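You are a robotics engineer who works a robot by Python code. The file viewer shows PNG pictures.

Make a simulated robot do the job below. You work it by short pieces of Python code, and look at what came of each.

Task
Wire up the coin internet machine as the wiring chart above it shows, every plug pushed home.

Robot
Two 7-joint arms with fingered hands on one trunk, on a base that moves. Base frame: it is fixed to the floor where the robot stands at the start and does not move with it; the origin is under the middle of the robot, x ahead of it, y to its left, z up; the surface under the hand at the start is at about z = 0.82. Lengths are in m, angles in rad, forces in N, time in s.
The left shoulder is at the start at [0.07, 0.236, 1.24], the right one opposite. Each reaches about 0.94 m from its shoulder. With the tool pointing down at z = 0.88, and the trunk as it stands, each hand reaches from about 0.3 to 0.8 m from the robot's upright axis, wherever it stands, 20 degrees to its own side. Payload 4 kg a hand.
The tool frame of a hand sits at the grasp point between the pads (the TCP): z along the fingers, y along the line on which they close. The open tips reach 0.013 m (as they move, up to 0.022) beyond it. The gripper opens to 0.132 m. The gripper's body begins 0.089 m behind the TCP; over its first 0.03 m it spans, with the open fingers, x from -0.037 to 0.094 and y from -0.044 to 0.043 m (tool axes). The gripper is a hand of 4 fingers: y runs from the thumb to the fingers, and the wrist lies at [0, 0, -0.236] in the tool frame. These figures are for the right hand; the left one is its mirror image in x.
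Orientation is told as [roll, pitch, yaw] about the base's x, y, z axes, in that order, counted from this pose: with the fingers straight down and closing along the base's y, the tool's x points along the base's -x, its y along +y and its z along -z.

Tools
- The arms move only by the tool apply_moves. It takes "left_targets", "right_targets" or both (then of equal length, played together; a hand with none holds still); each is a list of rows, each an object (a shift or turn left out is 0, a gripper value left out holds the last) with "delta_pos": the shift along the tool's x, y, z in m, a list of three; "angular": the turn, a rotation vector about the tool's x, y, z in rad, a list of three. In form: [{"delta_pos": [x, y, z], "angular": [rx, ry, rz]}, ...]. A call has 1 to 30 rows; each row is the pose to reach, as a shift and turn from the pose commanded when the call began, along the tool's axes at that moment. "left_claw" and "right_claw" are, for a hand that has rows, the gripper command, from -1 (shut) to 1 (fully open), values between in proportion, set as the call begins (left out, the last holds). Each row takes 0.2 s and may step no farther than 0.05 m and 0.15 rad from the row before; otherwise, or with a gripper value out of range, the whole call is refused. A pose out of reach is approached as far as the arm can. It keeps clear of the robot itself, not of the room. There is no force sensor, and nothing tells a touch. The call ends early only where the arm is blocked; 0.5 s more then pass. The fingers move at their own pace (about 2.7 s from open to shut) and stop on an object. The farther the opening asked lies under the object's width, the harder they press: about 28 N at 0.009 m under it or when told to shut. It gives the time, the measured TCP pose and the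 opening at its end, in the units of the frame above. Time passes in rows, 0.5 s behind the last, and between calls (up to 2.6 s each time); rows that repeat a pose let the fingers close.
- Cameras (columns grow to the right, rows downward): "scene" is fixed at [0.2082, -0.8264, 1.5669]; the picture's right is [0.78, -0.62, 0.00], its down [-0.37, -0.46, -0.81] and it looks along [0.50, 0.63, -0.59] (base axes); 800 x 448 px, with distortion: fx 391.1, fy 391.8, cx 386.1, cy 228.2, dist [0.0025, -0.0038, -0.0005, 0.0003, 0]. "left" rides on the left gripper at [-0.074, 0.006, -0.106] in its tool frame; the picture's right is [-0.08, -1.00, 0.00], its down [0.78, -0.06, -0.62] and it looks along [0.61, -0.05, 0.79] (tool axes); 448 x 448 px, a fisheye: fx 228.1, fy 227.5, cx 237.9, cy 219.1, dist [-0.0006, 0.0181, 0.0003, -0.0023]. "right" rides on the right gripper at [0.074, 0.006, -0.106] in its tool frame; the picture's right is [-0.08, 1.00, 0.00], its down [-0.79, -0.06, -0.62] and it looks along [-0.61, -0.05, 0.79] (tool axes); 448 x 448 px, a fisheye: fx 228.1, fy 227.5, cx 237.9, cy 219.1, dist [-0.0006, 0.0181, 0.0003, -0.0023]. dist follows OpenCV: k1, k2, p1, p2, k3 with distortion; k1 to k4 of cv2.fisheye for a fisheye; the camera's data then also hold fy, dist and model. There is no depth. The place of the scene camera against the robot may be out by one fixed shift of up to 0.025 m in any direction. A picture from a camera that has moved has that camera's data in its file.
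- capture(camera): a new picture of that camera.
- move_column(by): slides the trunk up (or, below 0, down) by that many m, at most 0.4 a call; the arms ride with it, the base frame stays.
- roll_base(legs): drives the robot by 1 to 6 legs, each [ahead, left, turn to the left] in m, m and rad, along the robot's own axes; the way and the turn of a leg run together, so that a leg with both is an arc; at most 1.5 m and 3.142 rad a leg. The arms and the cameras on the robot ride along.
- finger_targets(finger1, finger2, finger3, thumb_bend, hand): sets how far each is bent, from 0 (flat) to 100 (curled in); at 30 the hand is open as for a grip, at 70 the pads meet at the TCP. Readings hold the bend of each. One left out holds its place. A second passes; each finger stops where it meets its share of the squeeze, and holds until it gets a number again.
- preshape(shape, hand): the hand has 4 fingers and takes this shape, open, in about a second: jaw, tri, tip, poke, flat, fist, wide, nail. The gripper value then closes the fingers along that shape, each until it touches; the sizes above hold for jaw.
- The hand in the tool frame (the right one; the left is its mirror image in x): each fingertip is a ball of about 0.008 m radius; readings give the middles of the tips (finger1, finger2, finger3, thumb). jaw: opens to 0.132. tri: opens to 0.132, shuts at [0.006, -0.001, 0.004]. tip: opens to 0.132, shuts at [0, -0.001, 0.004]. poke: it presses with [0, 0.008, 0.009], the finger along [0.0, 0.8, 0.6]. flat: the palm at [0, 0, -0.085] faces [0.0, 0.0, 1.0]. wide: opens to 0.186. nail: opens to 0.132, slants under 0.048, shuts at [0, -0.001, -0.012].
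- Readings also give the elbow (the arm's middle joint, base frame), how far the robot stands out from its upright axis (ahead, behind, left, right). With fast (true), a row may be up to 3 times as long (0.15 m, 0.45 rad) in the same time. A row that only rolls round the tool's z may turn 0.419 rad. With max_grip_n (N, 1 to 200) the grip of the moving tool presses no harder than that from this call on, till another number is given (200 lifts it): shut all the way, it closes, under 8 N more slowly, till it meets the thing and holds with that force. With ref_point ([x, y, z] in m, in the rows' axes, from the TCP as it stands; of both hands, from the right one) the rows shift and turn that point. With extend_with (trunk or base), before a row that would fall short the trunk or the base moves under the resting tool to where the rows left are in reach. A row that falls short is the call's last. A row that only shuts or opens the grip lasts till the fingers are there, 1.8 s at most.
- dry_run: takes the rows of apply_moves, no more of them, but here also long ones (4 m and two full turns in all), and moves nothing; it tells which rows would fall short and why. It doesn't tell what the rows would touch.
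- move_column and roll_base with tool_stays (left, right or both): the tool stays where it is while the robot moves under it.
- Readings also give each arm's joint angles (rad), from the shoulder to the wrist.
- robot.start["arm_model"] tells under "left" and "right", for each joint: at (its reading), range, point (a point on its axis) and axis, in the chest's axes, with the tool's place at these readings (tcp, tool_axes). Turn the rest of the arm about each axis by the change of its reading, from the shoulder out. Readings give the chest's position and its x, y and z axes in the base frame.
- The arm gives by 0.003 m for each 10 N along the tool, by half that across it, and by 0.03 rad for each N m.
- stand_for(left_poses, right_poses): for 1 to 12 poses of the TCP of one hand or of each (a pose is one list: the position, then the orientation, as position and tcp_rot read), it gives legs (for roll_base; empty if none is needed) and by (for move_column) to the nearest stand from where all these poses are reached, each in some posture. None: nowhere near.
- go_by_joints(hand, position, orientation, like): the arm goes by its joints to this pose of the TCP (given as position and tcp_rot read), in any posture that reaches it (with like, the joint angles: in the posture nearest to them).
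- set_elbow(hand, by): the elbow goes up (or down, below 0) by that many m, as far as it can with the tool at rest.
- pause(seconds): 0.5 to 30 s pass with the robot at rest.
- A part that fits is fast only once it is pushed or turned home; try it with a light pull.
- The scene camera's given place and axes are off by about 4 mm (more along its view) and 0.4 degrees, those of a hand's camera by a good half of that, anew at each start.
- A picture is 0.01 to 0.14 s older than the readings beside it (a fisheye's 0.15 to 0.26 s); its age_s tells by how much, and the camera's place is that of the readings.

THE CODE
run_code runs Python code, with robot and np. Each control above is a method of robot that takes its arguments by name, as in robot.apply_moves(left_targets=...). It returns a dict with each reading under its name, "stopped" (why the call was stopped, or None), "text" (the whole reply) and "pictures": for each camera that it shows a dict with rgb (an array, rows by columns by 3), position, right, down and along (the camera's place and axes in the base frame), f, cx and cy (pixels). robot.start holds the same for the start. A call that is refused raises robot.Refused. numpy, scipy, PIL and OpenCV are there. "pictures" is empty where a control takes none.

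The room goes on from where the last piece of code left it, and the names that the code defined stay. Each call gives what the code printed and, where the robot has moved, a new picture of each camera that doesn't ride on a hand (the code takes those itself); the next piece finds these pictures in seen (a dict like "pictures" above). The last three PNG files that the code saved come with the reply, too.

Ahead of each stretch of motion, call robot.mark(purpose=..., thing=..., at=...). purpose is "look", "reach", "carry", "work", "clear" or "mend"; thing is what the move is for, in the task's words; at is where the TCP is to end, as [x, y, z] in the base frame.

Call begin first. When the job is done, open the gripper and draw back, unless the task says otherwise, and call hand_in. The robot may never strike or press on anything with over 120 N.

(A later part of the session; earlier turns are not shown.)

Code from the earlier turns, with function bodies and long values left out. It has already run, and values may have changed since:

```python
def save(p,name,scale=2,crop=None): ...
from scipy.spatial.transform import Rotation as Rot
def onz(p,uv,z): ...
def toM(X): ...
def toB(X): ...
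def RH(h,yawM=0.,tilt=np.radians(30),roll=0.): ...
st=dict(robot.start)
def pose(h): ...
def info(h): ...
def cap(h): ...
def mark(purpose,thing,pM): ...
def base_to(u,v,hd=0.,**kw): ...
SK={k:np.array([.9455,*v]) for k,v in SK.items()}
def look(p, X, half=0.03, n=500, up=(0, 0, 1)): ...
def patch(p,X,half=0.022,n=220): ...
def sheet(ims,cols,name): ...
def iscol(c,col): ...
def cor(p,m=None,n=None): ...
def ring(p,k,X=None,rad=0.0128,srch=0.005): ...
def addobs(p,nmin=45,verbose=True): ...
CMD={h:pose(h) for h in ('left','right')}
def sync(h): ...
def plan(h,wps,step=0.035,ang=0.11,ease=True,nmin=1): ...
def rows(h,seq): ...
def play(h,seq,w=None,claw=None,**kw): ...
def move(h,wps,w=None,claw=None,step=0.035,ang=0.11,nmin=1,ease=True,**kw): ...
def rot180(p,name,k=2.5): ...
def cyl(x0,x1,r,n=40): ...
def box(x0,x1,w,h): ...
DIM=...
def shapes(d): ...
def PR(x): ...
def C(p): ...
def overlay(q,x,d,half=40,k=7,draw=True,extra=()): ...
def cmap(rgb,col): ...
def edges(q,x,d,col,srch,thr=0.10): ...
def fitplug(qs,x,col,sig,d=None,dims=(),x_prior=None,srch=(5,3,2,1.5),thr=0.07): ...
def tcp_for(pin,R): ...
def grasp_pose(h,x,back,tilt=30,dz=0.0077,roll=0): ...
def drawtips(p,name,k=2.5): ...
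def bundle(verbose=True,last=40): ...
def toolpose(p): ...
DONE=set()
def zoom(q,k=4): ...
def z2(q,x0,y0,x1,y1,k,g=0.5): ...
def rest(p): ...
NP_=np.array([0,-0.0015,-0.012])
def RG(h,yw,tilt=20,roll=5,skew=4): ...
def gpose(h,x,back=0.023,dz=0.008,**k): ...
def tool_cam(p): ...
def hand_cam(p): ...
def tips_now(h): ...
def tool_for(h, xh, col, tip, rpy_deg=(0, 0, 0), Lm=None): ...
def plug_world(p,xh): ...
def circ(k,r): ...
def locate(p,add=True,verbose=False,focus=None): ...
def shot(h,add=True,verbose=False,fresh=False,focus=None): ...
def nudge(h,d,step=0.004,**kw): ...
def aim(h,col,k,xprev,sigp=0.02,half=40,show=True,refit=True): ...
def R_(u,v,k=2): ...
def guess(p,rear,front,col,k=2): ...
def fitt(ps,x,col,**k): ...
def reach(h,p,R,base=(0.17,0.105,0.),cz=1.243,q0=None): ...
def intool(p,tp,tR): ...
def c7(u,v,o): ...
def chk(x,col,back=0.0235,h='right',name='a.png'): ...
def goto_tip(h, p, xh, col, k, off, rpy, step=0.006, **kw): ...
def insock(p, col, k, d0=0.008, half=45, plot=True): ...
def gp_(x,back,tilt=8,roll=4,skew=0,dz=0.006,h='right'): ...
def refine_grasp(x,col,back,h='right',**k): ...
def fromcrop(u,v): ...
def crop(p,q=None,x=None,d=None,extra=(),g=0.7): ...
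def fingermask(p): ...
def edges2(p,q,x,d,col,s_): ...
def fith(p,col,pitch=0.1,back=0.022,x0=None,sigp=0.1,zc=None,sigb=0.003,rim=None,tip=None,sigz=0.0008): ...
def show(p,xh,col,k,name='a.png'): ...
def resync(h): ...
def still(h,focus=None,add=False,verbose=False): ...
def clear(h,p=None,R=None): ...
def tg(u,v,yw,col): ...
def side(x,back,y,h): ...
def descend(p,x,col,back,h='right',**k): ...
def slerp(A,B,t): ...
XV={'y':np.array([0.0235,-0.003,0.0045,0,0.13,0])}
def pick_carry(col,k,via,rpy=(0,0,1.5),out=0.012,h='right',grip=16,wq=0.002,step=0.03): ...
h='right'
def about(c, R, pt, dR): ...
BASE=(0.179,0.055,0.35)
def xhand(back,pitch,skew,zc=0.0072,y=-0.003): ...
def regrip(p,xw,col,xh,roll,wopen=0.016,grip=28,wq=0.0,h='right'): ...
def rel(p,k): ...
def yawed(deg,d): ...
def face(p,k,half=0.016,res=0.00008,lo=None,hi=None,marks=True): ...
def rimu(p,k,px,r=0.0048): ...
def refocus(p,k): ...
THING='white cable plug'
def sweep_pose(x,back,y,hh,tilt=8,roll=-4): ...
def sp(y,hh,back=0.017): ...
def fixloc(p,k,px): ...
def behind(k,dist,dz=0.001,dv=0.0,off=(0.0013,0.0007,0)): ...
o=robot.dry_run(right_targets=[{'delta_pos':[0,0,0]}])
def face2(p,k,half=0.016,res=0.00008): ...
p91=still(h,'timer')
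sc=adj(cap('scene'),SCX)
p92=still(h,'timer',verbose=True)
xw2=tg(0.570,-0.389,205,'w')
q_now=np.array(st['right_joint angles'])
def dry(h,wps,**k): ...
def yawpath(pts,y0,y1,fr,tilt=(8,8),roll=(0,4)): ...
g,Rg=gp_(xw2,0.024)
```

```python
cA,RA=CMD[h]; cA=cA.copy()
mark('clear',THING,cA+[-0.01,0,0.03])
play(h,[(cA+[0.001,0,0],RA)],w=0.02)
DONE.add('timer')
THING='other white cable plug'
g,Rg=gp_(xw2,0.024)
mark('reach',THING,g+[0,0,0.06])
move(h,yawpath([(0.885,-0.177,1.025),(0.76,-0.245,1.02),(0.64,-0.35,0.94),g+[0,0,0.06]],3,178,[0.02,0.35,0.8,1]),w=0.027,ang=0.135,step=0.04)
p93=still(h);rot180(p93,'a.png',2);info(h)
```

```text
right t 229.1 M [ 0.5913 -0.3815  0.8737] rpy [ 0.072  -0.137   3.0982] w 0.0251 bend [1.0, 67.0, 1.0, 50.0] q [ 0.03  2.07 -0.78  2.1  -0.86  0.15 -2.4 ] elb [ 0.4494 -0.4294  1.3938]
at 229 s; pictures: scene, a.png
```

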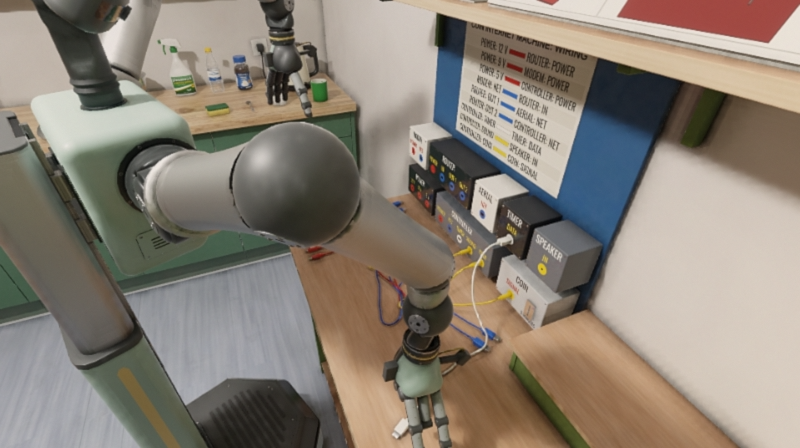

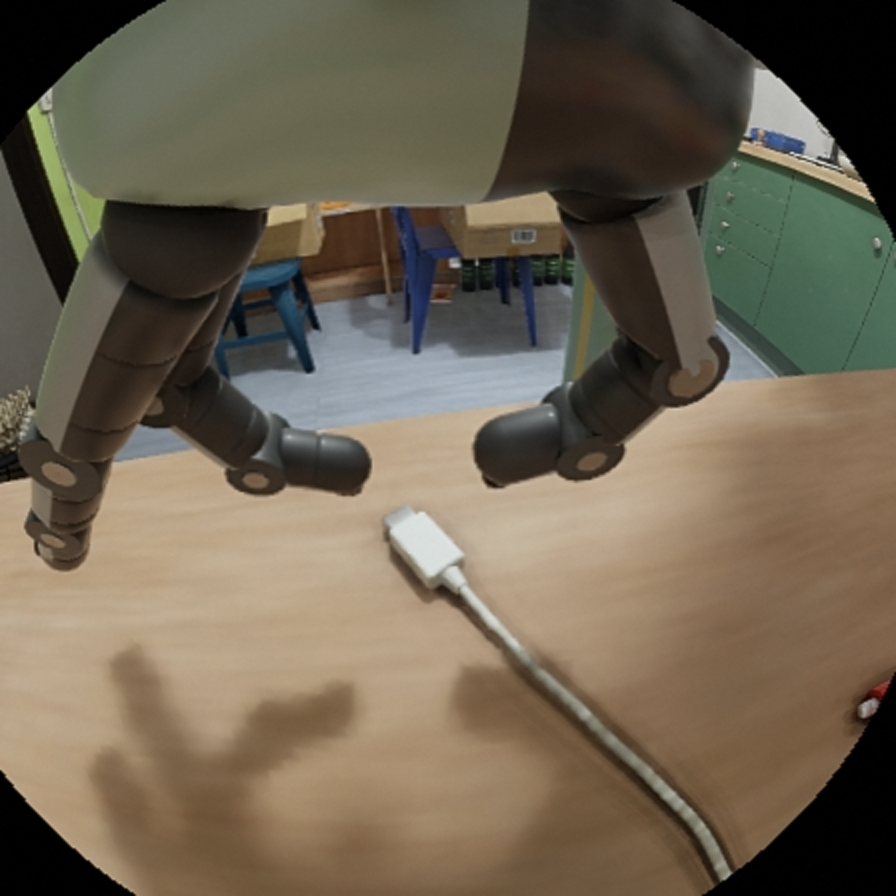

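```python
xa=fitt([p93],guess(p93,(447,572),(406,527),'w'),'w');print(np.degrees(xa[5]))
sheet([overlay(C(p93),xa,DIM['w'],draw=False),overlay(C(p93),xa,DIM['w'])],2,'a.png')
off=toolpose(p93)[0]-CMD[h][0];print(off*1000)
for sk in (0,-3,-6):
    g,Rg=gp_(xa,0.0243,skew=sk)
    dry(h,[(g+[0,0,0.02],Rg),(g,Rg)],ang=0.1,step=0.02)
```

```text
fit [ 0.5707 -0.3878  0.8254 -0.0086 -0.0009 -2.6613] sd [0.0003 0.0002 0.0003 0.0095 0.005  0.0109] n [98] {}
-152.47954247019345
[ 0.4509  0.0129 -0.5927]
8 every row is in reach
right fingertips at the last pose, as now bent (base frame): [[0.513, -0.62, 0.83], [0.474, -0.545, 0.826], [0.468, -0.628, 0.835], [0.465, -0.502, 0.825]]
7 every row is in reach
right fingertips at the last pose, as now bent (base frame): [[0.508, -0.623, 0.83], [0.473, -0.545, 0.826], [0.463, -0.628, 0.835], [0.466, -0.502, 0.825]]
7 every row is in reach
right fingertips at the last pose, as now bent (base frame): [[0.503, -0.624, 0.83], [0.472, -0.545, 0.826], [0.457, -0.628, 0.835], [0.467, -0.502, 0.825]]
at 229 s; pictures: scene, a.png
```

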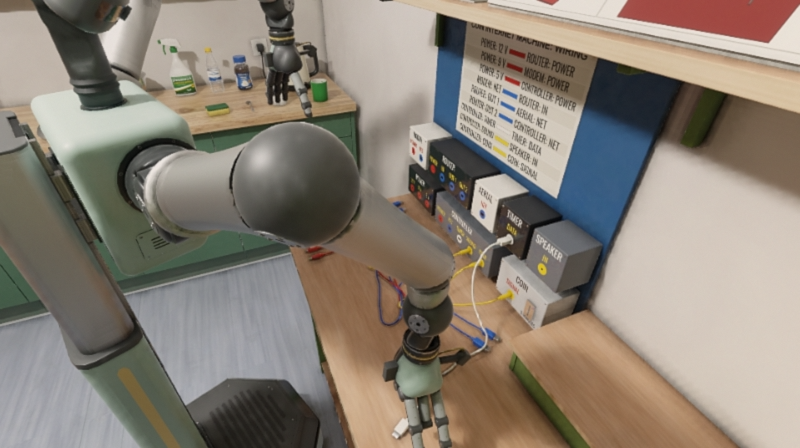

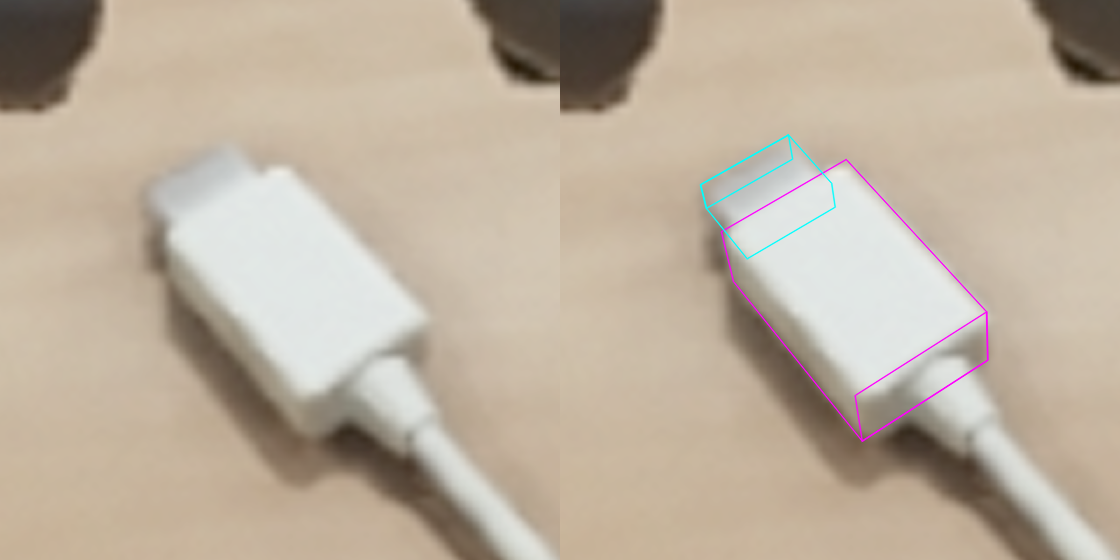

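```python
g,Rg=gp_(xa,0.0238,skew=1);g[:2]-=off[:2]
mark('reach',THING,g)
move(h,[(g+[0,0,0.018],Rg)],ang=0.12,step=0.02)
p94=still(h);info(h)
p95,xa=descend(p94,xa,'w',0.0238,skew=1,roll=4)
```

```text
right t 231.1 M [ 0.5919 -0.3823  0.832 ] rpy [ 0.075  -0.139  -2.6488] w 0.0251 bend [1.0, 67.0, 1.0, 50.0] q [-0.1   1.99 -0.74  2.11 -0.8  -0.04 -2.89] elb [ 0.4724 -0.4347  1.3686]
fit [ 0.5704 -0.3882  0.8253  0.0034 -0.0003 -2.6598] sd [0.0002 0.0002 0.0002 0.0089 0.0048 0.0074] n [116] {}
tool-cmd mm [ 0.5 -2.5 -1. ]
fit [ 0.5704 -0.3874  0.8255 -0.0003 -0.0017 -2.6612] sd [0.0003 0.0002 0.0002 0.0088 0.0048 0.0067] n [116] {}
tool-cmd mm [ 0.7 -0.5  2.9] tips h [0.0138, 0.0089, 0.0184, 0.0098] pinch-plug (plug axes) mm [-0.7 -1.   4. ]
at 233 s; pictures: scene, a.png
```

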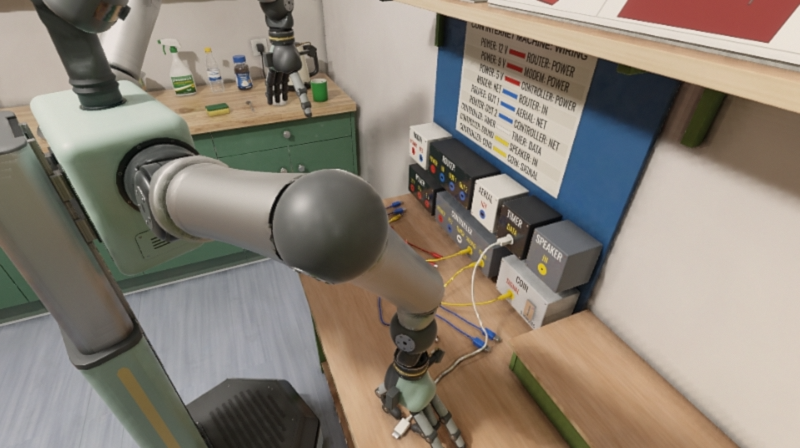

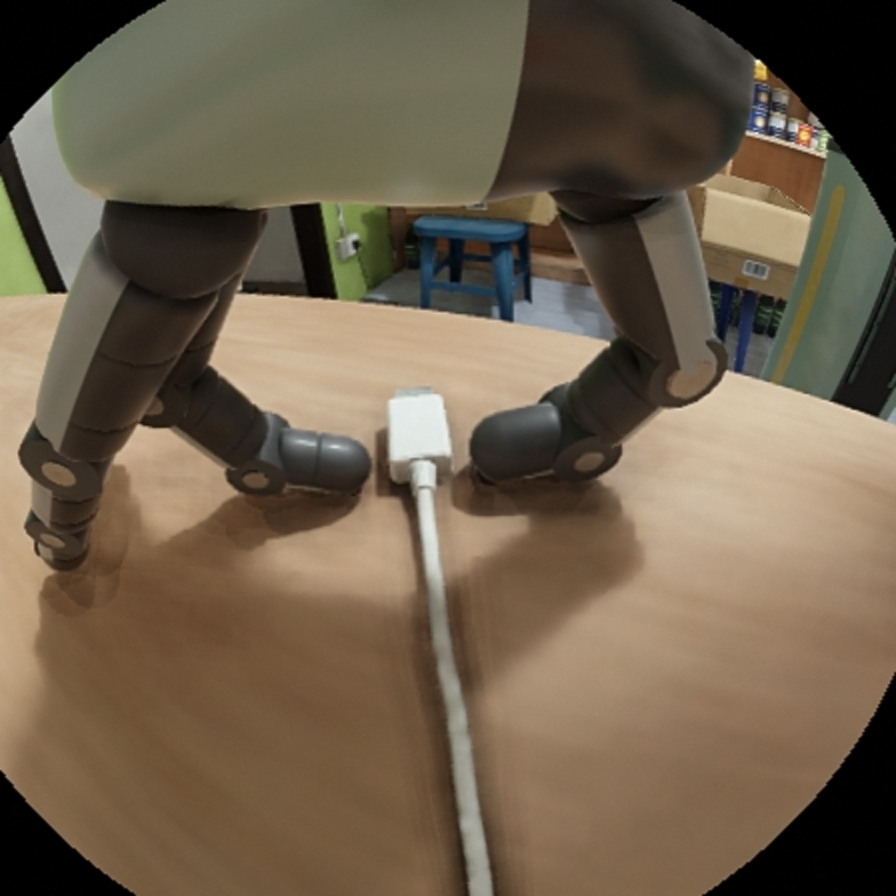

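```python
def ytr(R):
    # yaw,tilt,roll of a right-hand pose, as RH takes them
    y=R[:,1];roll=np.arcsin(y[2]);yw=np.arctan2(-y[0],y[1]);z=(Rot.from_euler('z',yw).as_matrix()@Rot.from_euler('x',roll).as_matrix()).T@R[:,2]
    return np.degrees([yw,np.arctan2(z[0],-z[2]),roll])
def ypath(via,R_end=None,y0=None):
    a=ytr(CMD[h][1]);b=a if R_end is None else ytr(R_end);n=len(via)
    return [(np.array(v[:3],float),RH(h,*np.radians([v[3],*(a[1:]+(b[1:]-a[1:])*(i+1)/(n+1))]))) for i,v in enumerate(via)]
def pick_carry2(col,k,via,rpy=(0,0,0),out=0.012,grip=16,wq=0.004,step=0.035,ang=0.13):
    play(h,[CMD[h]],w=wq,max_grip_n=5);print('shut',st[h+'_grip_width'])
    pt,Rt=tool_for(h,XV[col],col,SK[k]-[out,0,0],rpy);pt=pt-[0.001,0.0005,0]
    mark('carry',THING,pt)
    g=CMD[h][0].copy()
    move(h,[(g+[0,0,0.016],None)],step=0.008,ease=False);print('lifted',st[h+'_grip_width'])
    if st[h+'_grip_width']<{'w':0.007,'b':0.005}.get(col,0.0015):
        p=still(h);rot180(p,'b.png',2);print('LOST?');return p
    move(h,ypath(via,Rt)+[(pt,Rt)],step=step,ang=ang,w=wq,max_grip_n=grip);info(h)
    p=still(h,k,add=True,verbose=True);rot180(p,'b.png',2);return p
print(ytr(CMD[h][1]))
XV['w']=xhand(0.0245,8,-2,zc=0.0078,y=-0.0025);XV['w'][3]=np.radians(-3)
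p96=pick_carry2('w','cTIM',[(0.61,-0.345,0.885,190),(0.67,-0.19,0.93,120),(0.76,-0.04,0.93,50),(0.855,0.010,0.89,10)],rpy=(0,0,1.5))
x96=fith(p96,'w',pitch=0.14,back=0.0245,x0=XV['w']);show(p96,x96,'w','cTIM')
```

```text
[-151.3931    8.        4.    ]
shut 0.0143
lifted 0.0119
right t 242.8 M [0.8565 0.0094 0.8899] rpy [ 0.055  -0.148   0.1692] w 0.0104 bend [15.0, 72.0, 27.0, 54.0] q [-1.16  2.55  0.71  1.59 -0.83  0.22  1.16] elb [ 0.6542 -0.2086  1.3448]
rings [('rPOW', 71, 0.0123), ('cNET', 72, 0.0121)] n [ 0.0004 -0.0007 -0.0004 -0.0007  0.0009 -0.0019]
in hand [ 0.0235 -0.0019  0.004 ] deg [-5.   8.9  2.1] sd deg [1.2 0.7 0.8] back 0.0239 z at pinch 0.0077 (0.0079) n 79
tip-socket mm [-52.4  -2.6  25. ] plug deg [-2.3  0.3 12.3] tool-cmd mm [-38.3  -7.8  25.3]
at 243 s; pictures: scene, b.png, a.png
```

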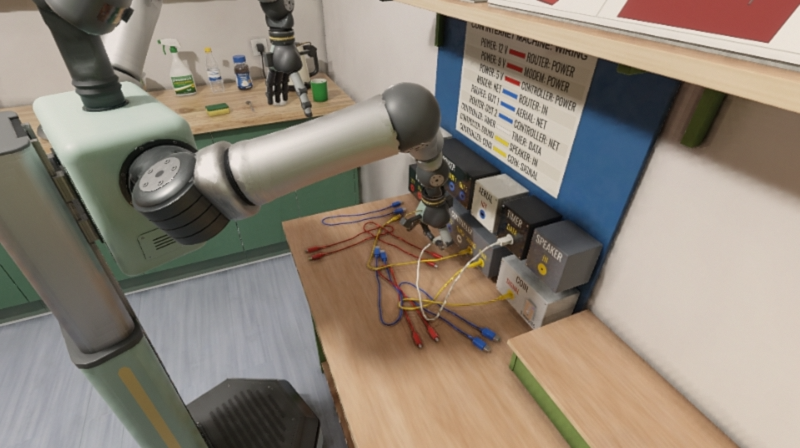

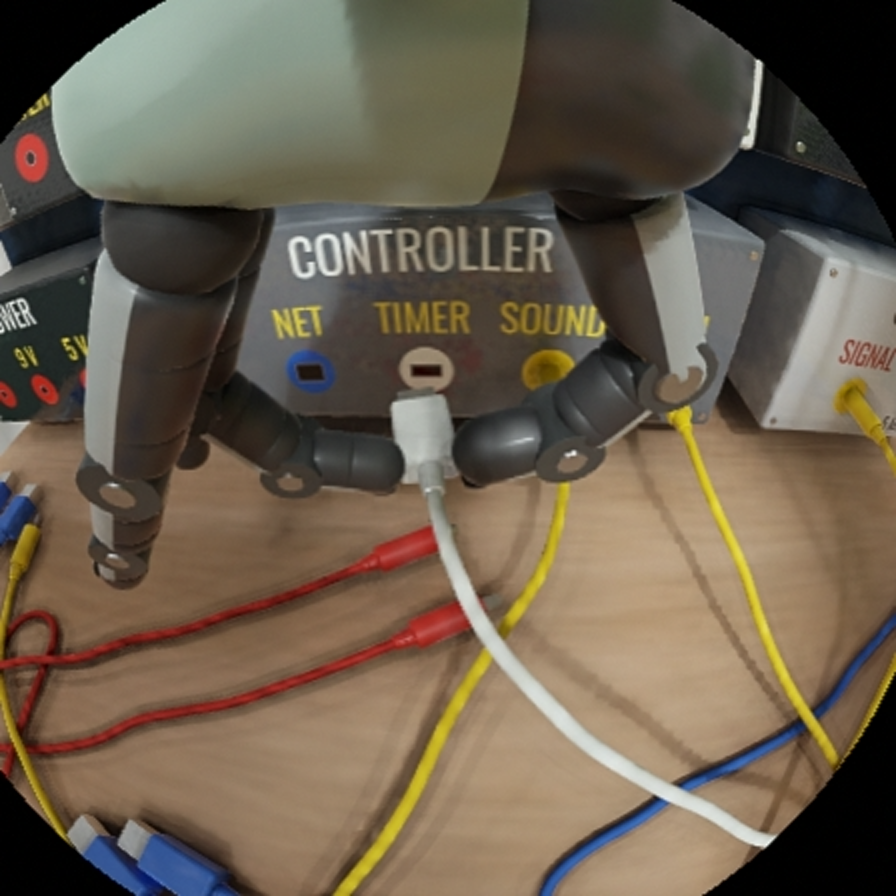

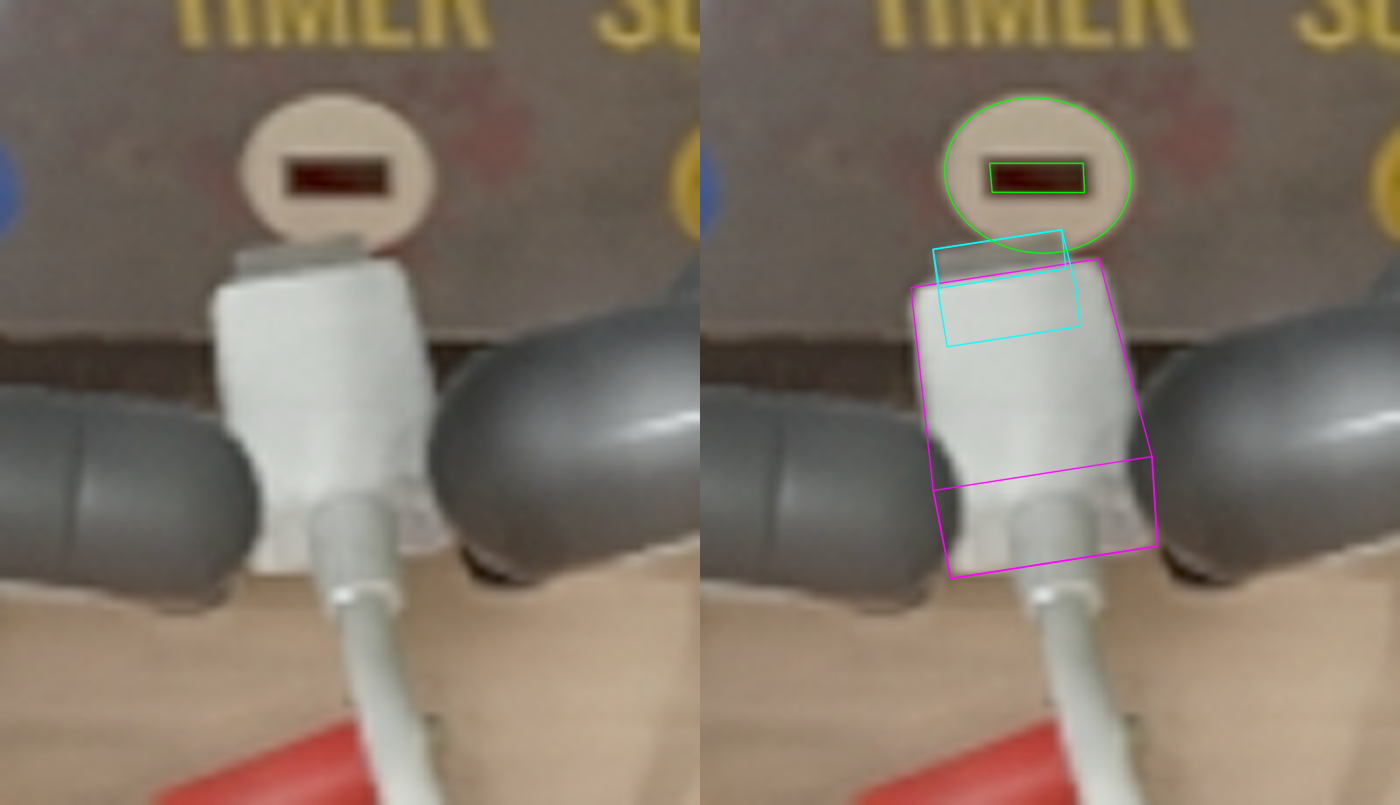

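```python
print(st['text'][:900])
def resync2(h):
    def T(d):
        o=robot.dry_run(**{h+'_targets':[{'delta_pos':list(d)}]});return toM(np.array([v for k,v in o.items() if 'fingertips' in k][0])).mean(0)
    t0=T([0,0,0]);A=np.c_[(T([3.5,0,0])-t0),(T([0,3.5,0])-t0),(T([0,0,3.5])-t0)]/3.5
    U,_,Vt=np.linalg.svd(A);R=U@Vt
    CMD[h]=(t0-R@np.array(st[h+'_fingertips']).mean(0),R);return CMD[h]
resync2(h);print(CMD[h][0],ytr(CMD[h][1]),(toolpose(p96)[0]-CMD[h][0])*1000)
qn=np.array(st['right_joint angles'])
for base in ((0.179,0.055,0.35),(0.179,0.15,0.35),(0.179,0.25,0.35),(0.179,0.055,0.6),(0.179,0.15,0.55)):
    for cz in (1.247,1.17,1.11):
        pt,Rt=tool_for(h,x96,'w',SK['cTIM']+[0.015,0,0],(0,0,1))
        r=reach(h,pt,Rt,base,cz,q0=qn);print(base,cz,r[0],r[1],r[2],r[3])
```

```text
t: 243.3
left_position: [0.6484, 0.161, 1.2082]
left_tcp_rot: [0.001, 0.004, 0.082]
left_grip_width: 0.1316
left_shape: jaw
left_bend: [30.0, 30.0, 30.0, 30.0]
left_fingertips: [[-0.0231, 0.0747, 0.0048], [0.0006, 0.0735, 0.0049], [0.023, 0.0739, 0.005], [-0.0007, -0.0759, 0.004]]
left_joint angles: [2.487, 0.412, -1.955, 1.777, -1.45, 0.812, -1.894]
left_elbow: [0.437, 0.3748, 1.4987]
right_position: [0.8282, -0.2201, 0.8905]
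right_tcp_rot: [0.054, -0.149, -0.1]
right_grip_width: 0.0104
right_shape: nail
right_bend: [15.0, 72.0, 26.0, 54.0]
right_fingertips: [[0.0227, 0.0882, -0.0012], [0.0, 0.0124, -0.0107], [-0.0231, 0.0782, 0.0041], [0.0003, -0.0168, -0.0132]]
right_joint angles: [-1.155, 2.548, 0.709, 1.587, -0.829, 0.215, 1.159]
right_elbow: [0.5737, -0.3774, 1.3448]
trunk travel left (down, up): [-0.726, 0.214]
robot x, y, heading: [0.1872, 0.0049, 0.079]
stands out: [0.667, 0.288
Traceback (most recent call last):
  File "code154", line 9, in <module>
    resync2(h);print(CMD[h][0],ytr(CMD[h][1]),(toolpose(p96)[0]-CMD[h][0])*1000)
    ~~~~~~~^^^
  File "code154", line 6, in resync2
    t0=T([0,0,0]);A=np.c_[(T([3.5,0,0])-t0),(T([0,3.5,0])-t0),(T([0,0,3.5])-t0)]/3.5
                           ~^^^^^^^^^^^
  File "code154", line 5, in T
    o=robot.dry_run(**{h+'_targets':[{'delta_pos':list(d)}]});return toM(np.array([v for k,v in o.items() if 'fingertips' in k][0])).mean(0)
Refused: 3.5 is not a number from -1.5 to 1.5
at 243 s; pictures: scene
```

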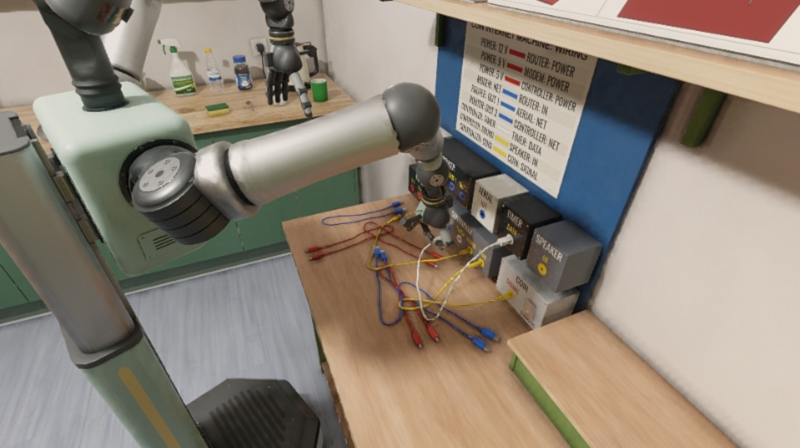

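```python
def resync2(h):
    def T(d):
        o=robot.dry_run(**{h+'_targets':[{'delta_pos':list(d)}]});return toM(np.array([v for k,v in o.items() if 'fingertips' in k][0])).mean(0)
    t0=T([0,0,0]);A=np.c_[(T([1.4,0,0])-t0),(T([0,1.4,0])-t0),(T([0,0,1.4])-t0)]/1.4
    U,_,Vt=np.linalg.svd(A);R=U@Vt
    CMD[h]=(t0-R@np.array(st[h+'_fingertips']).mean(0),R);return CMD[h]
resync2(h);print(CMD[h][0],ytr(CMD[h][1]),(toolpose(p96)[0]-CMD[h][0])*1000,ytr(toolpose(p96)[1]))
print(st['stands out'])
qn=np.array(st['right_joint angles'])
for base in ((0.179,0.055,0.35),(0.179,0.15,0.35),(0.179,0.25,0.35),(0.179,0.055,0.6),(0.179,0.15,0.55)):
    for cz in (1.247,1.17,1.11):
        pt,Rt=tool_for(h,x96,'w',SK['cTIM']+[0.015,0,0],(0,0,1))
        r=reach(h,pt,Rt,base,cz,q0=qn);print(base,cz,r[0],r[1],r[2],r[3])
```

```text
[0.8565 0.0097 0.8891] [10.0585  8.3533  3.1894] [1.3592 0.1873 1.2689] [10.2008  8.5272  3.0112]
[0.667, 0.288, 0.42, 0.499]
(0.179, 0.055, 0.35) 1.247 [-1.15  2.57  0.61  1.26 -0.68  0.38  1.31] 0.1132 0.0 [ 0.65 -0.21  1.35]
(0.179, 0.055, 0.35) 1.17 [-1.15  2.57  0.76  1.26 -0.9   0.4   1.2 ] 0.0521 0.0 [ 0.65 -0.21  1.27]
(0.179, 0.055, 0.35) 1.11 [-1.11  2.57  0.81  1.25 -1.03  0.45  1.16] 0.0427 0.0 [ 0.64 -0.21  1.23]
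(0.179, 0.15, 0.35) 1.247 [-1.15  2.57  0.44  1.32 -0.56  0.4   1.24] 0.0294 0.0 [ 0.65 -0.12  1.34]
(0.179, 0.15, 0.35) 1.17 [-1.06  2.52  0.55  1.36 -0.78  0.44  1.15] 0.0 0.05 [ 0.64 -0.13  1.29]
(0.179, 0.15, 0.35) 1.11 [-0.96  2.51  0.57  1.36 -0.89  0.51  1.11] 0.0 0.05 [ 0.63 -0.14  1.26]
(0.179, 0.25, 0.35) 1.247 [-1.14  2.42  0.34  1.32 -0.53  0.43  1.08] 0.0 0.01 [ 0.64 -0.07  1.33]
(0.179, 0.25, 0.35) 1.17 [-0.97  2.38  0.38  1.37 -0.72  0.48  1.01] 0.0 0.18 [ 0.62 -0.08  1.29]
(0.179, 0.25, 0.35) 1.11 [-0.86  2.39  0.4   1.37 -0.84  0.55  0.96] 0.0 0.18 [ 0.6  -0.09  1.26]
(0.179, 0.055, 0.6) 1.247 [-1.08  2.38  0.37  1.49 -0.61  0.28  1.36] 0.0 0.07 [ 0.7  -0.16  1.35]
(0.179, 0.055, 0.6) 1.17 [-0.91  2.35  0.4   1.54 -0.78  0.35  1.31] 0.0 0.22 [ 0.68 -0.18  1.3 ]
(0.179, 0.055, 0.6) 1.11 [-0.79  2.35  0.42  1.54 -0.9   0.42  1.28] 0.0 0.22 [ 0.67 -0.19  1.27]
(0.179, 0.15, 0.55) 1.247 [-1.01  2.29  0.27  1.5  -0.58  0.31  1.22] 0.0 0.14 [ 0.67 -0.12  1.35]
(0.179, 0.15, 0.55) 1.17 [-0.82  2.25  0.29  1.55 -0.77  0.36  1.16] 0.0 0.31 [ 0.65 -0.14  1.3 ]
(0.179, 0.15, 0.55) 1.11 [-0.69  2.26  0.3   1.55 -0.89  0.43  1.12] 0.0 0.3 [ 0.64 -0.15  1.27]
at 243 s; pictures: scene
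```

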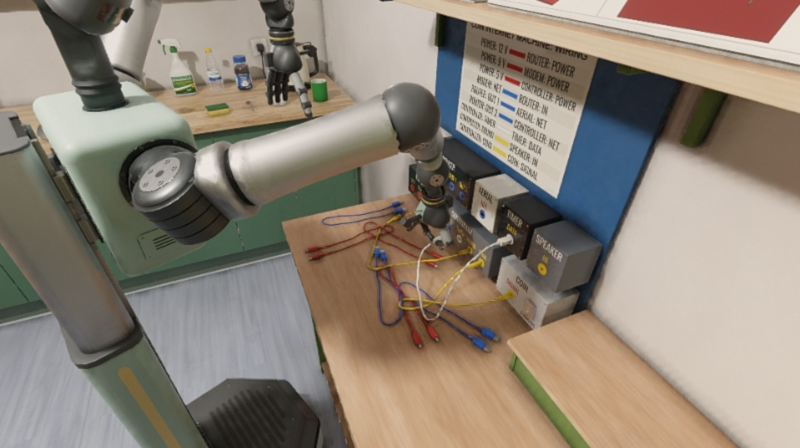

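```python
qN=[1.6,0.6,-2.0,1.3,-1.1,0,0.9]
for base,cz in (((0.179,0.15,0.55),1.247),((0.179,0.2,0.45),1.247),((0.179,0.17,0.5),1.247),((0.179,0.2,0.45),1.2)):
    pt,Rt=tool_for(h,x96,'w',SK['cTIM']+[0.02,0,0],(0,0,1))
    print(base,cz,'flipped cTIM',reach(h,pt,Rt,base,cz,q0=qn)[:3])
    out=[]
    for k in ('spk','aer','OUT2','cNET','cPOW','5V','12V','rPOW','mPOW'):
        pt,Rt=tool_for(h,xhand(0.0245,9,-3),'w',SK[k]+[0.018,0,0],(0,0,0))
        r=reach(h,pt,Rt,base,cz,q0=qN);out.append((k,float(r[1]),float(r[2]),float(r[0][3])))
    print(out)
for z in (0.1,0.2,0.3):
    print(z,[toM(onz(sc,np.array(px,float),z))[:2].round(2).tolist() for px in ((188,405),(228,379),(281,379),(312,405),(322,432),(300,447))])
save(sc,'a.png',3,crop=(100,240,420,448))
```

```text
(0.179, 0.15, 0.55) 1.247 flipped cTIM (array([-1.02,  2.3 ,  0.27,  1.48, -0.57,  0.32,  1.21]), np.float64(0.0), np.float64(0.13))
[('spk', 0.0457, 0.0, 0.95), ('aer', 0.0019, 0.0, 1.4), ('OUT2', 0.0, 0.06, 1.42), ('cNET', 0.0, 0.22, 1.32), ('cPOW', 0.0, 0.23, 1.25), ('5V', 0.0, 0.22, 1.05), ('12V', 0.0, 0.21, 0.48), ('rPOW', 0.0, 0.14, 1.21), ('mPOW', 0.0, 0.13, 0.64)]
(0.179, 0.2, 0.45) 1.247 flipped cTIM (array([-1.08,  2.36,  0.31,  1.4 , -0.55,  0.38,  1.15]), np.float64(0.0), np.float64(0.07))
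[('spk', 0.0076, 0.0, 0.68), ('aer', 0.0, 0.04, 1.29), ('OUT2', 0.0, 0.09, 1.34), ('cNET', 0.0, 0.23, 1.25), ('cPOW', 0.0, 0.24, 1.2), ('5V', 0.0, 0.23, 1.03), ('12V', 0.0, 0.2, 0.52), ('rPOW', 0.0, 0.15, 1.18), ('mPOW', 0.0, 0.14, 0.69)]
(0.179, 0.17, 0.5) 1.247 flipped cTIM (array([-1.06,  2.33,  0.3 ,  1.44, -0.56,  0.35,  1.19]), np.float64(0.0), np.float64(0.1))
[('spk', 0.0228, 0.0, 0.86), ('aer', 0.0, 0.02, 1.35), ('OUT2', 0.0, 0.08, 1.38), ('cNET', 0.0, 0.23, 1.28), ('cPOW', 0.0, 0.23, 1.22), ('5V', 0.0, 0.23, 1.03), ('12V', 0.0, 0.22, 0.47), ('rPOW', 0.0, 0.15, 1.19), ('mPOW', 0.0, 0.14, 0.64)]
(0.179, 0.2, 0.45) 1.2 flipped cTIM (array([-0.97,  2.33,  0.33,  1.43, -0.67,  0.41,  1.11]), np.float64(0.0), np.float64(0.18))
[('spk', 0.0307, 0.0, 0.62), ('aer', 0.0027, 0.0, 1.27), ('OUT2', 0.0, 0.04, 1.32), ('cNET', 0.0, 0.19, 1.3), ('cPOW', 0.0, 0.2, 1.25), ('5V', 0.0, 0.2, 1.09), ('12V', 0.0, 0.17, 0.64), ('rPOW', 0.0, 0.12, 1.16), ('mPOW', 0.0, 0.13, 0.67)]
0.1 [[0.01, 0.34], [0.17, 0.4], [0.37, 0.32], [0.46, 0.16], [0.47, 0.04], [0.38, 0.02]]
0.2 [[0.04, 0.27], [0.18, 0.32], [0.37, 0.24], [0.46, 0.1], [0.46, -0.01], [0.38, -0.03]]
0.3 [[0.07, 0.2], [0.2, 0.25], [0.37, 0.17], [0.45, 0.04], [0.46, -0.06], [0.39, -0.08]]
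at 243 s; pictures: a.png
```

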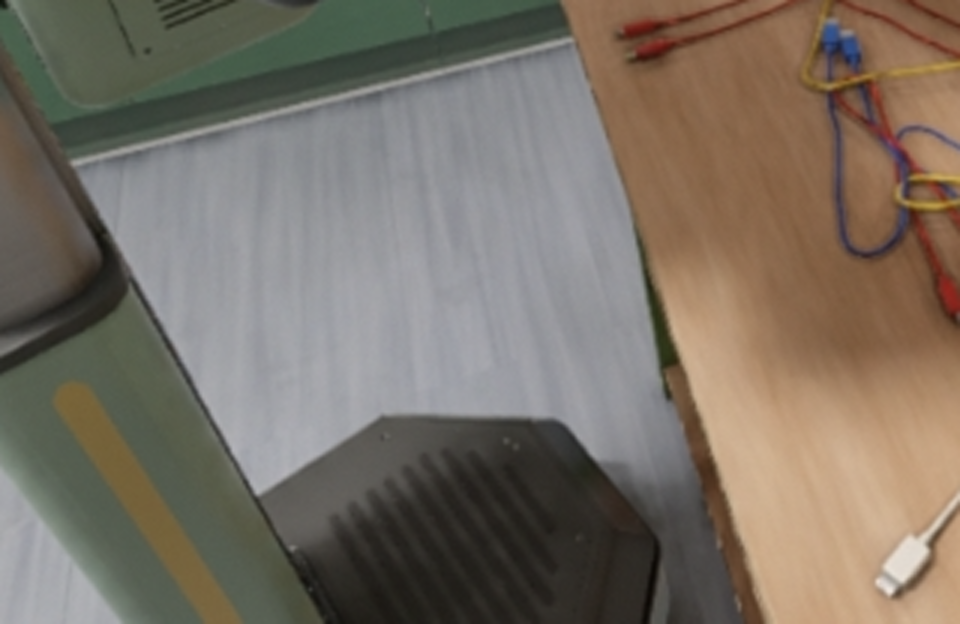

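```python
pt,Rt=tool_for(h,x96,'w',SK['cTIM']-[0.010,0,0],(0,0,1.5))
mark('carry',THING,pt)
base_to(0.177,0.15,0.55,tool_stays='right');BASE=(0.177,0.15,0.55)
resync2(h);info(h);print(CMD[h][0])
p97=shot(h,add=False,verbose=True);print((toolpose(p97)[0]-CMD[h][0])*1000)
goto_tip(h,p97,x96,'w','cTIM',[-0.010,0,0],(0,0,1.5),step=0.014)
p98=still(h,'cTIM',verbose=True);info(h);x98=fith(p98,'w',pitch=x96[4],back=0.024,x0=x96);show(p98,x98,'w','cTIM');rot180(p98,'b.png',2)
```

```text
base M [0.1768 0.1516 0.    ] 0.5491849872731944
right t 246.0 M [0.8564 0.0124 0.8897] rpy [ 0.057  -0.142   0.1672] w 0.0104 bend [15.0, 72.0, 26.0, 54.0] q [-0.84  2.02  0.42  1.78 -0.92  0.11  0.94] elb [ 0.6383 -0.199   1.3336]
[0.856  0.0116 0.8891]
rings [('rPOW', 72, 0.0122), ('cNET', 72, 0.012)] n [-0.0002  0.0008  0.     -0.0004 -0.0002  0.0023]
[1.1663 0.0675 0.5628]
rings [] n [0. 0. 0. 0. 0. 0.]
right t 247.9 M [0.8995 0.0189 0.8643] rpy [ 0.097  -0.15   -0.0278] w 0.0104 bend [15.0, 72.0, 26.0, 54.0] q [-0.99  2.12  0.44  1.61 -0.78  0.18  1.11] elb [ 0.6601 -0.1668  1.3238]
in hand [ 0.0238 -0.0021  0.0037] deg [-5.4  8.9  2.2] sd deg [1.2 0.7 0.7] back 0.0242 z at pinch 0.0074 (0.0079) n 78
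tip-socket mm [-9.7 -0.1 -0.5] plug deg [-0.3  0.1  1.5] tool-cmd mm [1.1 0.1 0.4]
at 248 s; pictures: scene, a.png, b.png
```

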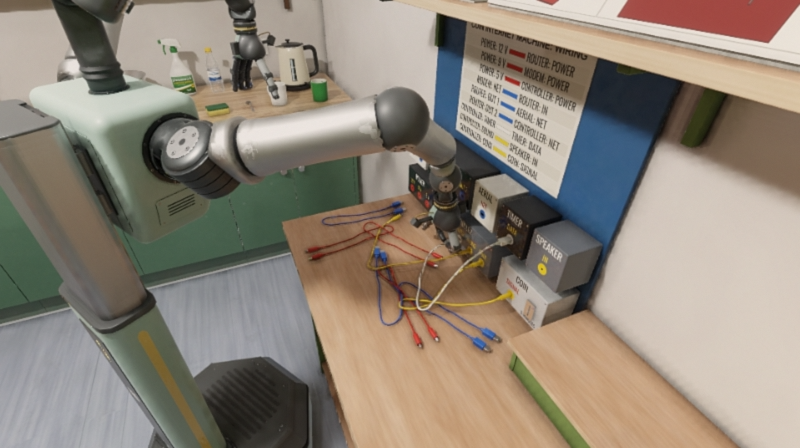

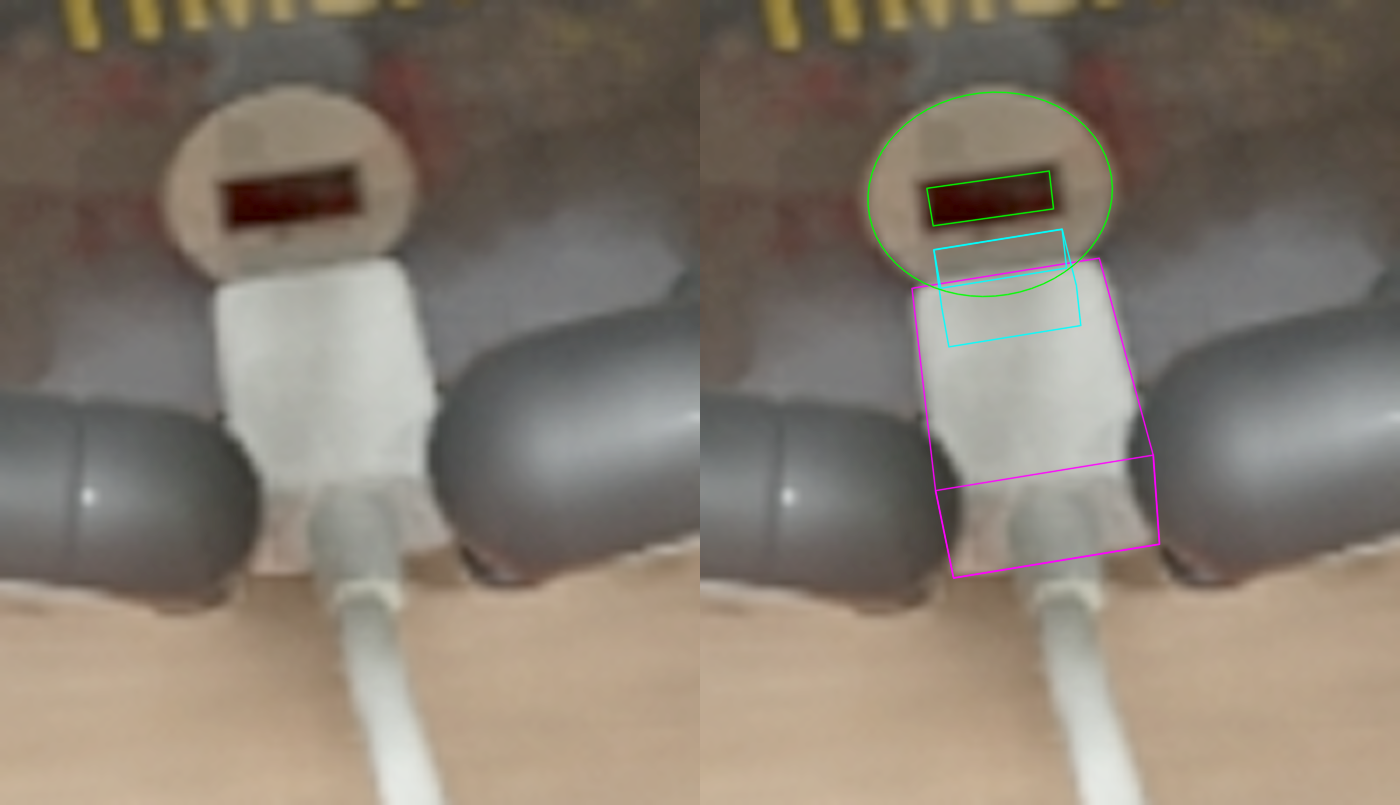

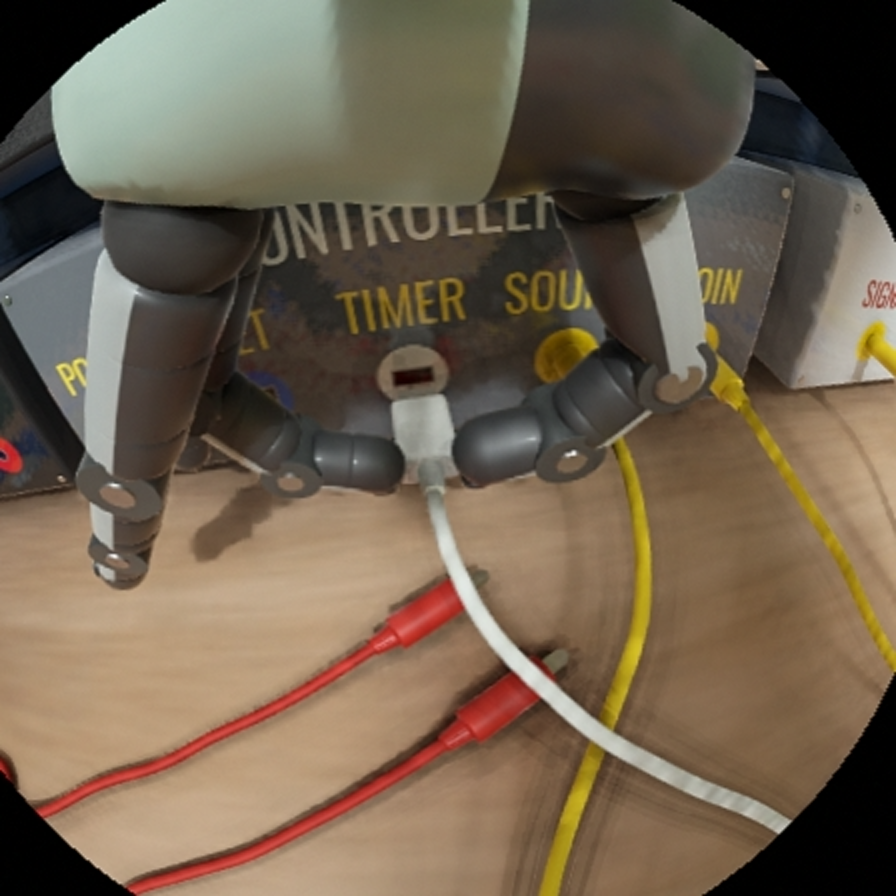

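```python
fixloc(p98,'cTIM',(291,197))
goto_tip(h,p98,x98,'w','cTIM',[-0.0015,-0.0002,0.0002],(0,0,4))
p99=still(h,'cTIM',verbose=True);x99=fith(p99,'w',pitch=x98[4],back=0.024,x0=x98);show(p99,x99,'w','cTIM');print(clear(h,*toolpose(p99)));info(h)
```

```text
rings [] n [0. 0. 0. 0. 0. 0.]
in hand [ 0.0233 -0.0023  0.0039] deg [-4.5  9.8  1.7] sd deg [1.5 0.9 1.1] back 0.0236 z at pinch 0.0080 (0.0079) n 70
tip-socket mm [-2.6 -0.9  1.2] plug deg [0.5 0.9 3.7] tool-cmd mm [ 0.5 -0.2  1.3]
[52.  28.2  5.6 27.8]
right t 249.1 M [0.907  0.0171 0.8665] rpy [ 0.091  -0.152   0.0202] w 0.0104 bend [15.0, 72.0, 26.0, 54.0] q [-1.    2.13  0.43  1.58 -0.77  0.2   1.06] elb [ 0.6598 -0.1614  1.3253]
at 249 s; pictures: scene, a.png
```

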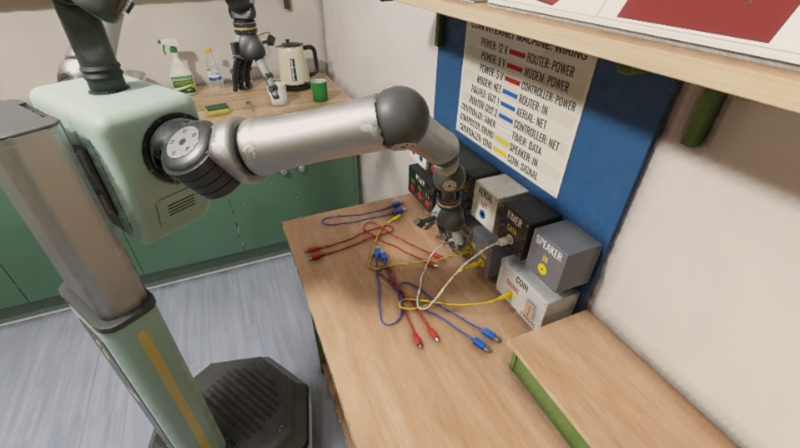

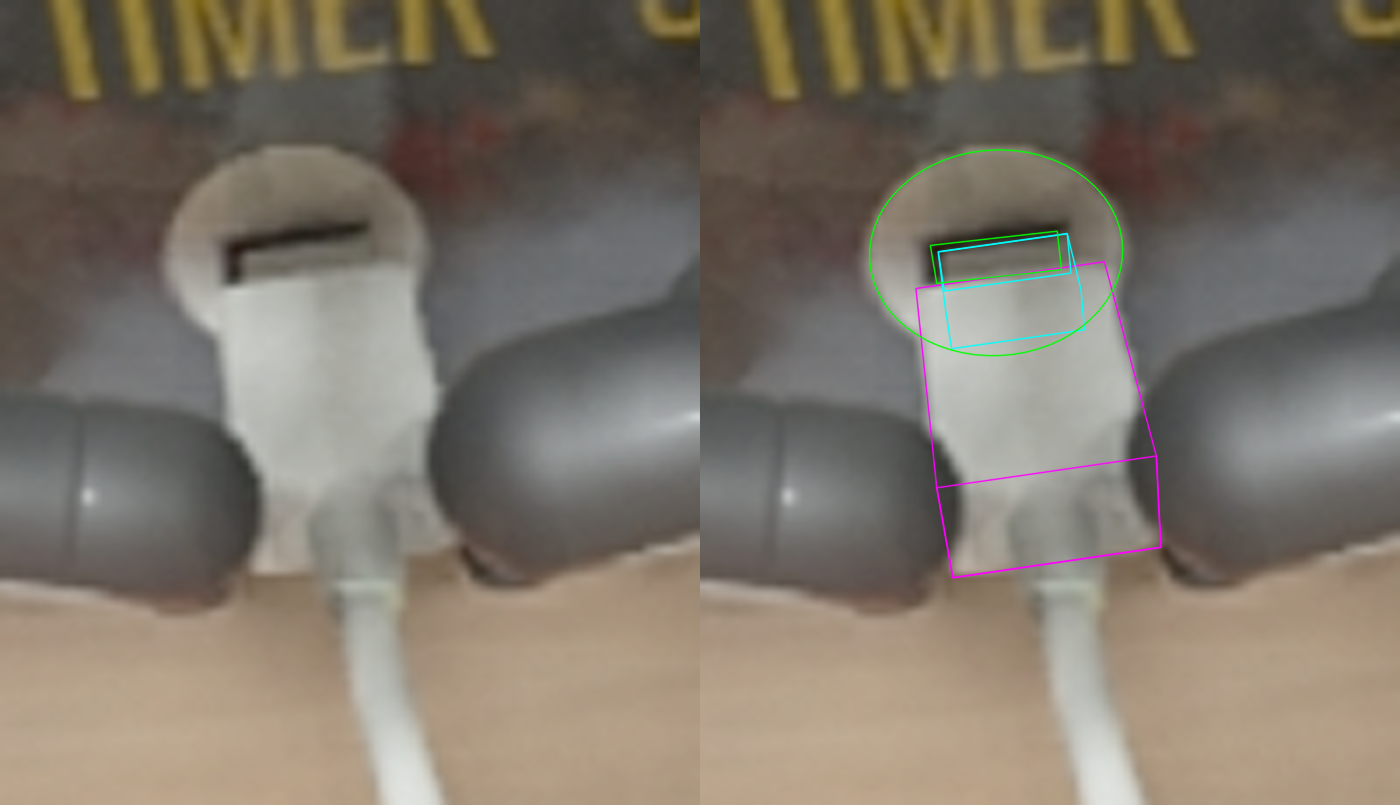

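```python
cA,RA=CMD[h]; cA=cA.copy();pin=cA+RA@NP_
mark('work',THING,cA+[0.011,0,0])
play(h,[yawed(0.3,[0.8,0.8,-0.6]),yawed(0.6,[3,0.7,-0.7]),yawed(1.0,[5.5,0.4,-0.5]),yawed(1.4,[8,0.2,-0.9]),yawed(1.8,[10,0.2,-0.6])],w=0.0,max_grip_n=28)
p100=still(h,'cTIM',verbose=True);x100=fith(p100,'w',pitch=x98[4],back=0.024,x0=x99);show(p100,x100,'w','cTIM');print(clear(h,*toolpose(p100)),rel(p99,'cTIM'),rel(p100,'cTIM'));info(h)
```

```text
rings [] n [0. 0. 0. 0. 0. 0.]
in hand [ 0.0228 -0.0028  0.0048] deg [-7.1  7.7 -1.9] sd deg [1.7 0.8 1.3] back 0.0230 z at pinch 0.0079 (0.0077) n 58
tip-socket mm [ 2.5 -0.6  0.4] plug deg [-1.5 -0.7  1.8] tool-cmd mm [-3.8  0.   0.1]
[49.2 22.9  2.5 21.5] [-35.9  -1.8   5.8] [-30.1  -1.4   4.1]
right t 251.2 M [0.9126 0.0171 0.8652] rpy [ 0.093  -0.148   0.0512] w 0.0088 bend [15.0, 73.0, 26.0, 55.0] q [-1.01  2.15  0.43  1.54 -0.75  0.23  1.02] elb [ 0.6662 -0.1532  1.3279]
at 251 s; pictures: scene, a.png
```

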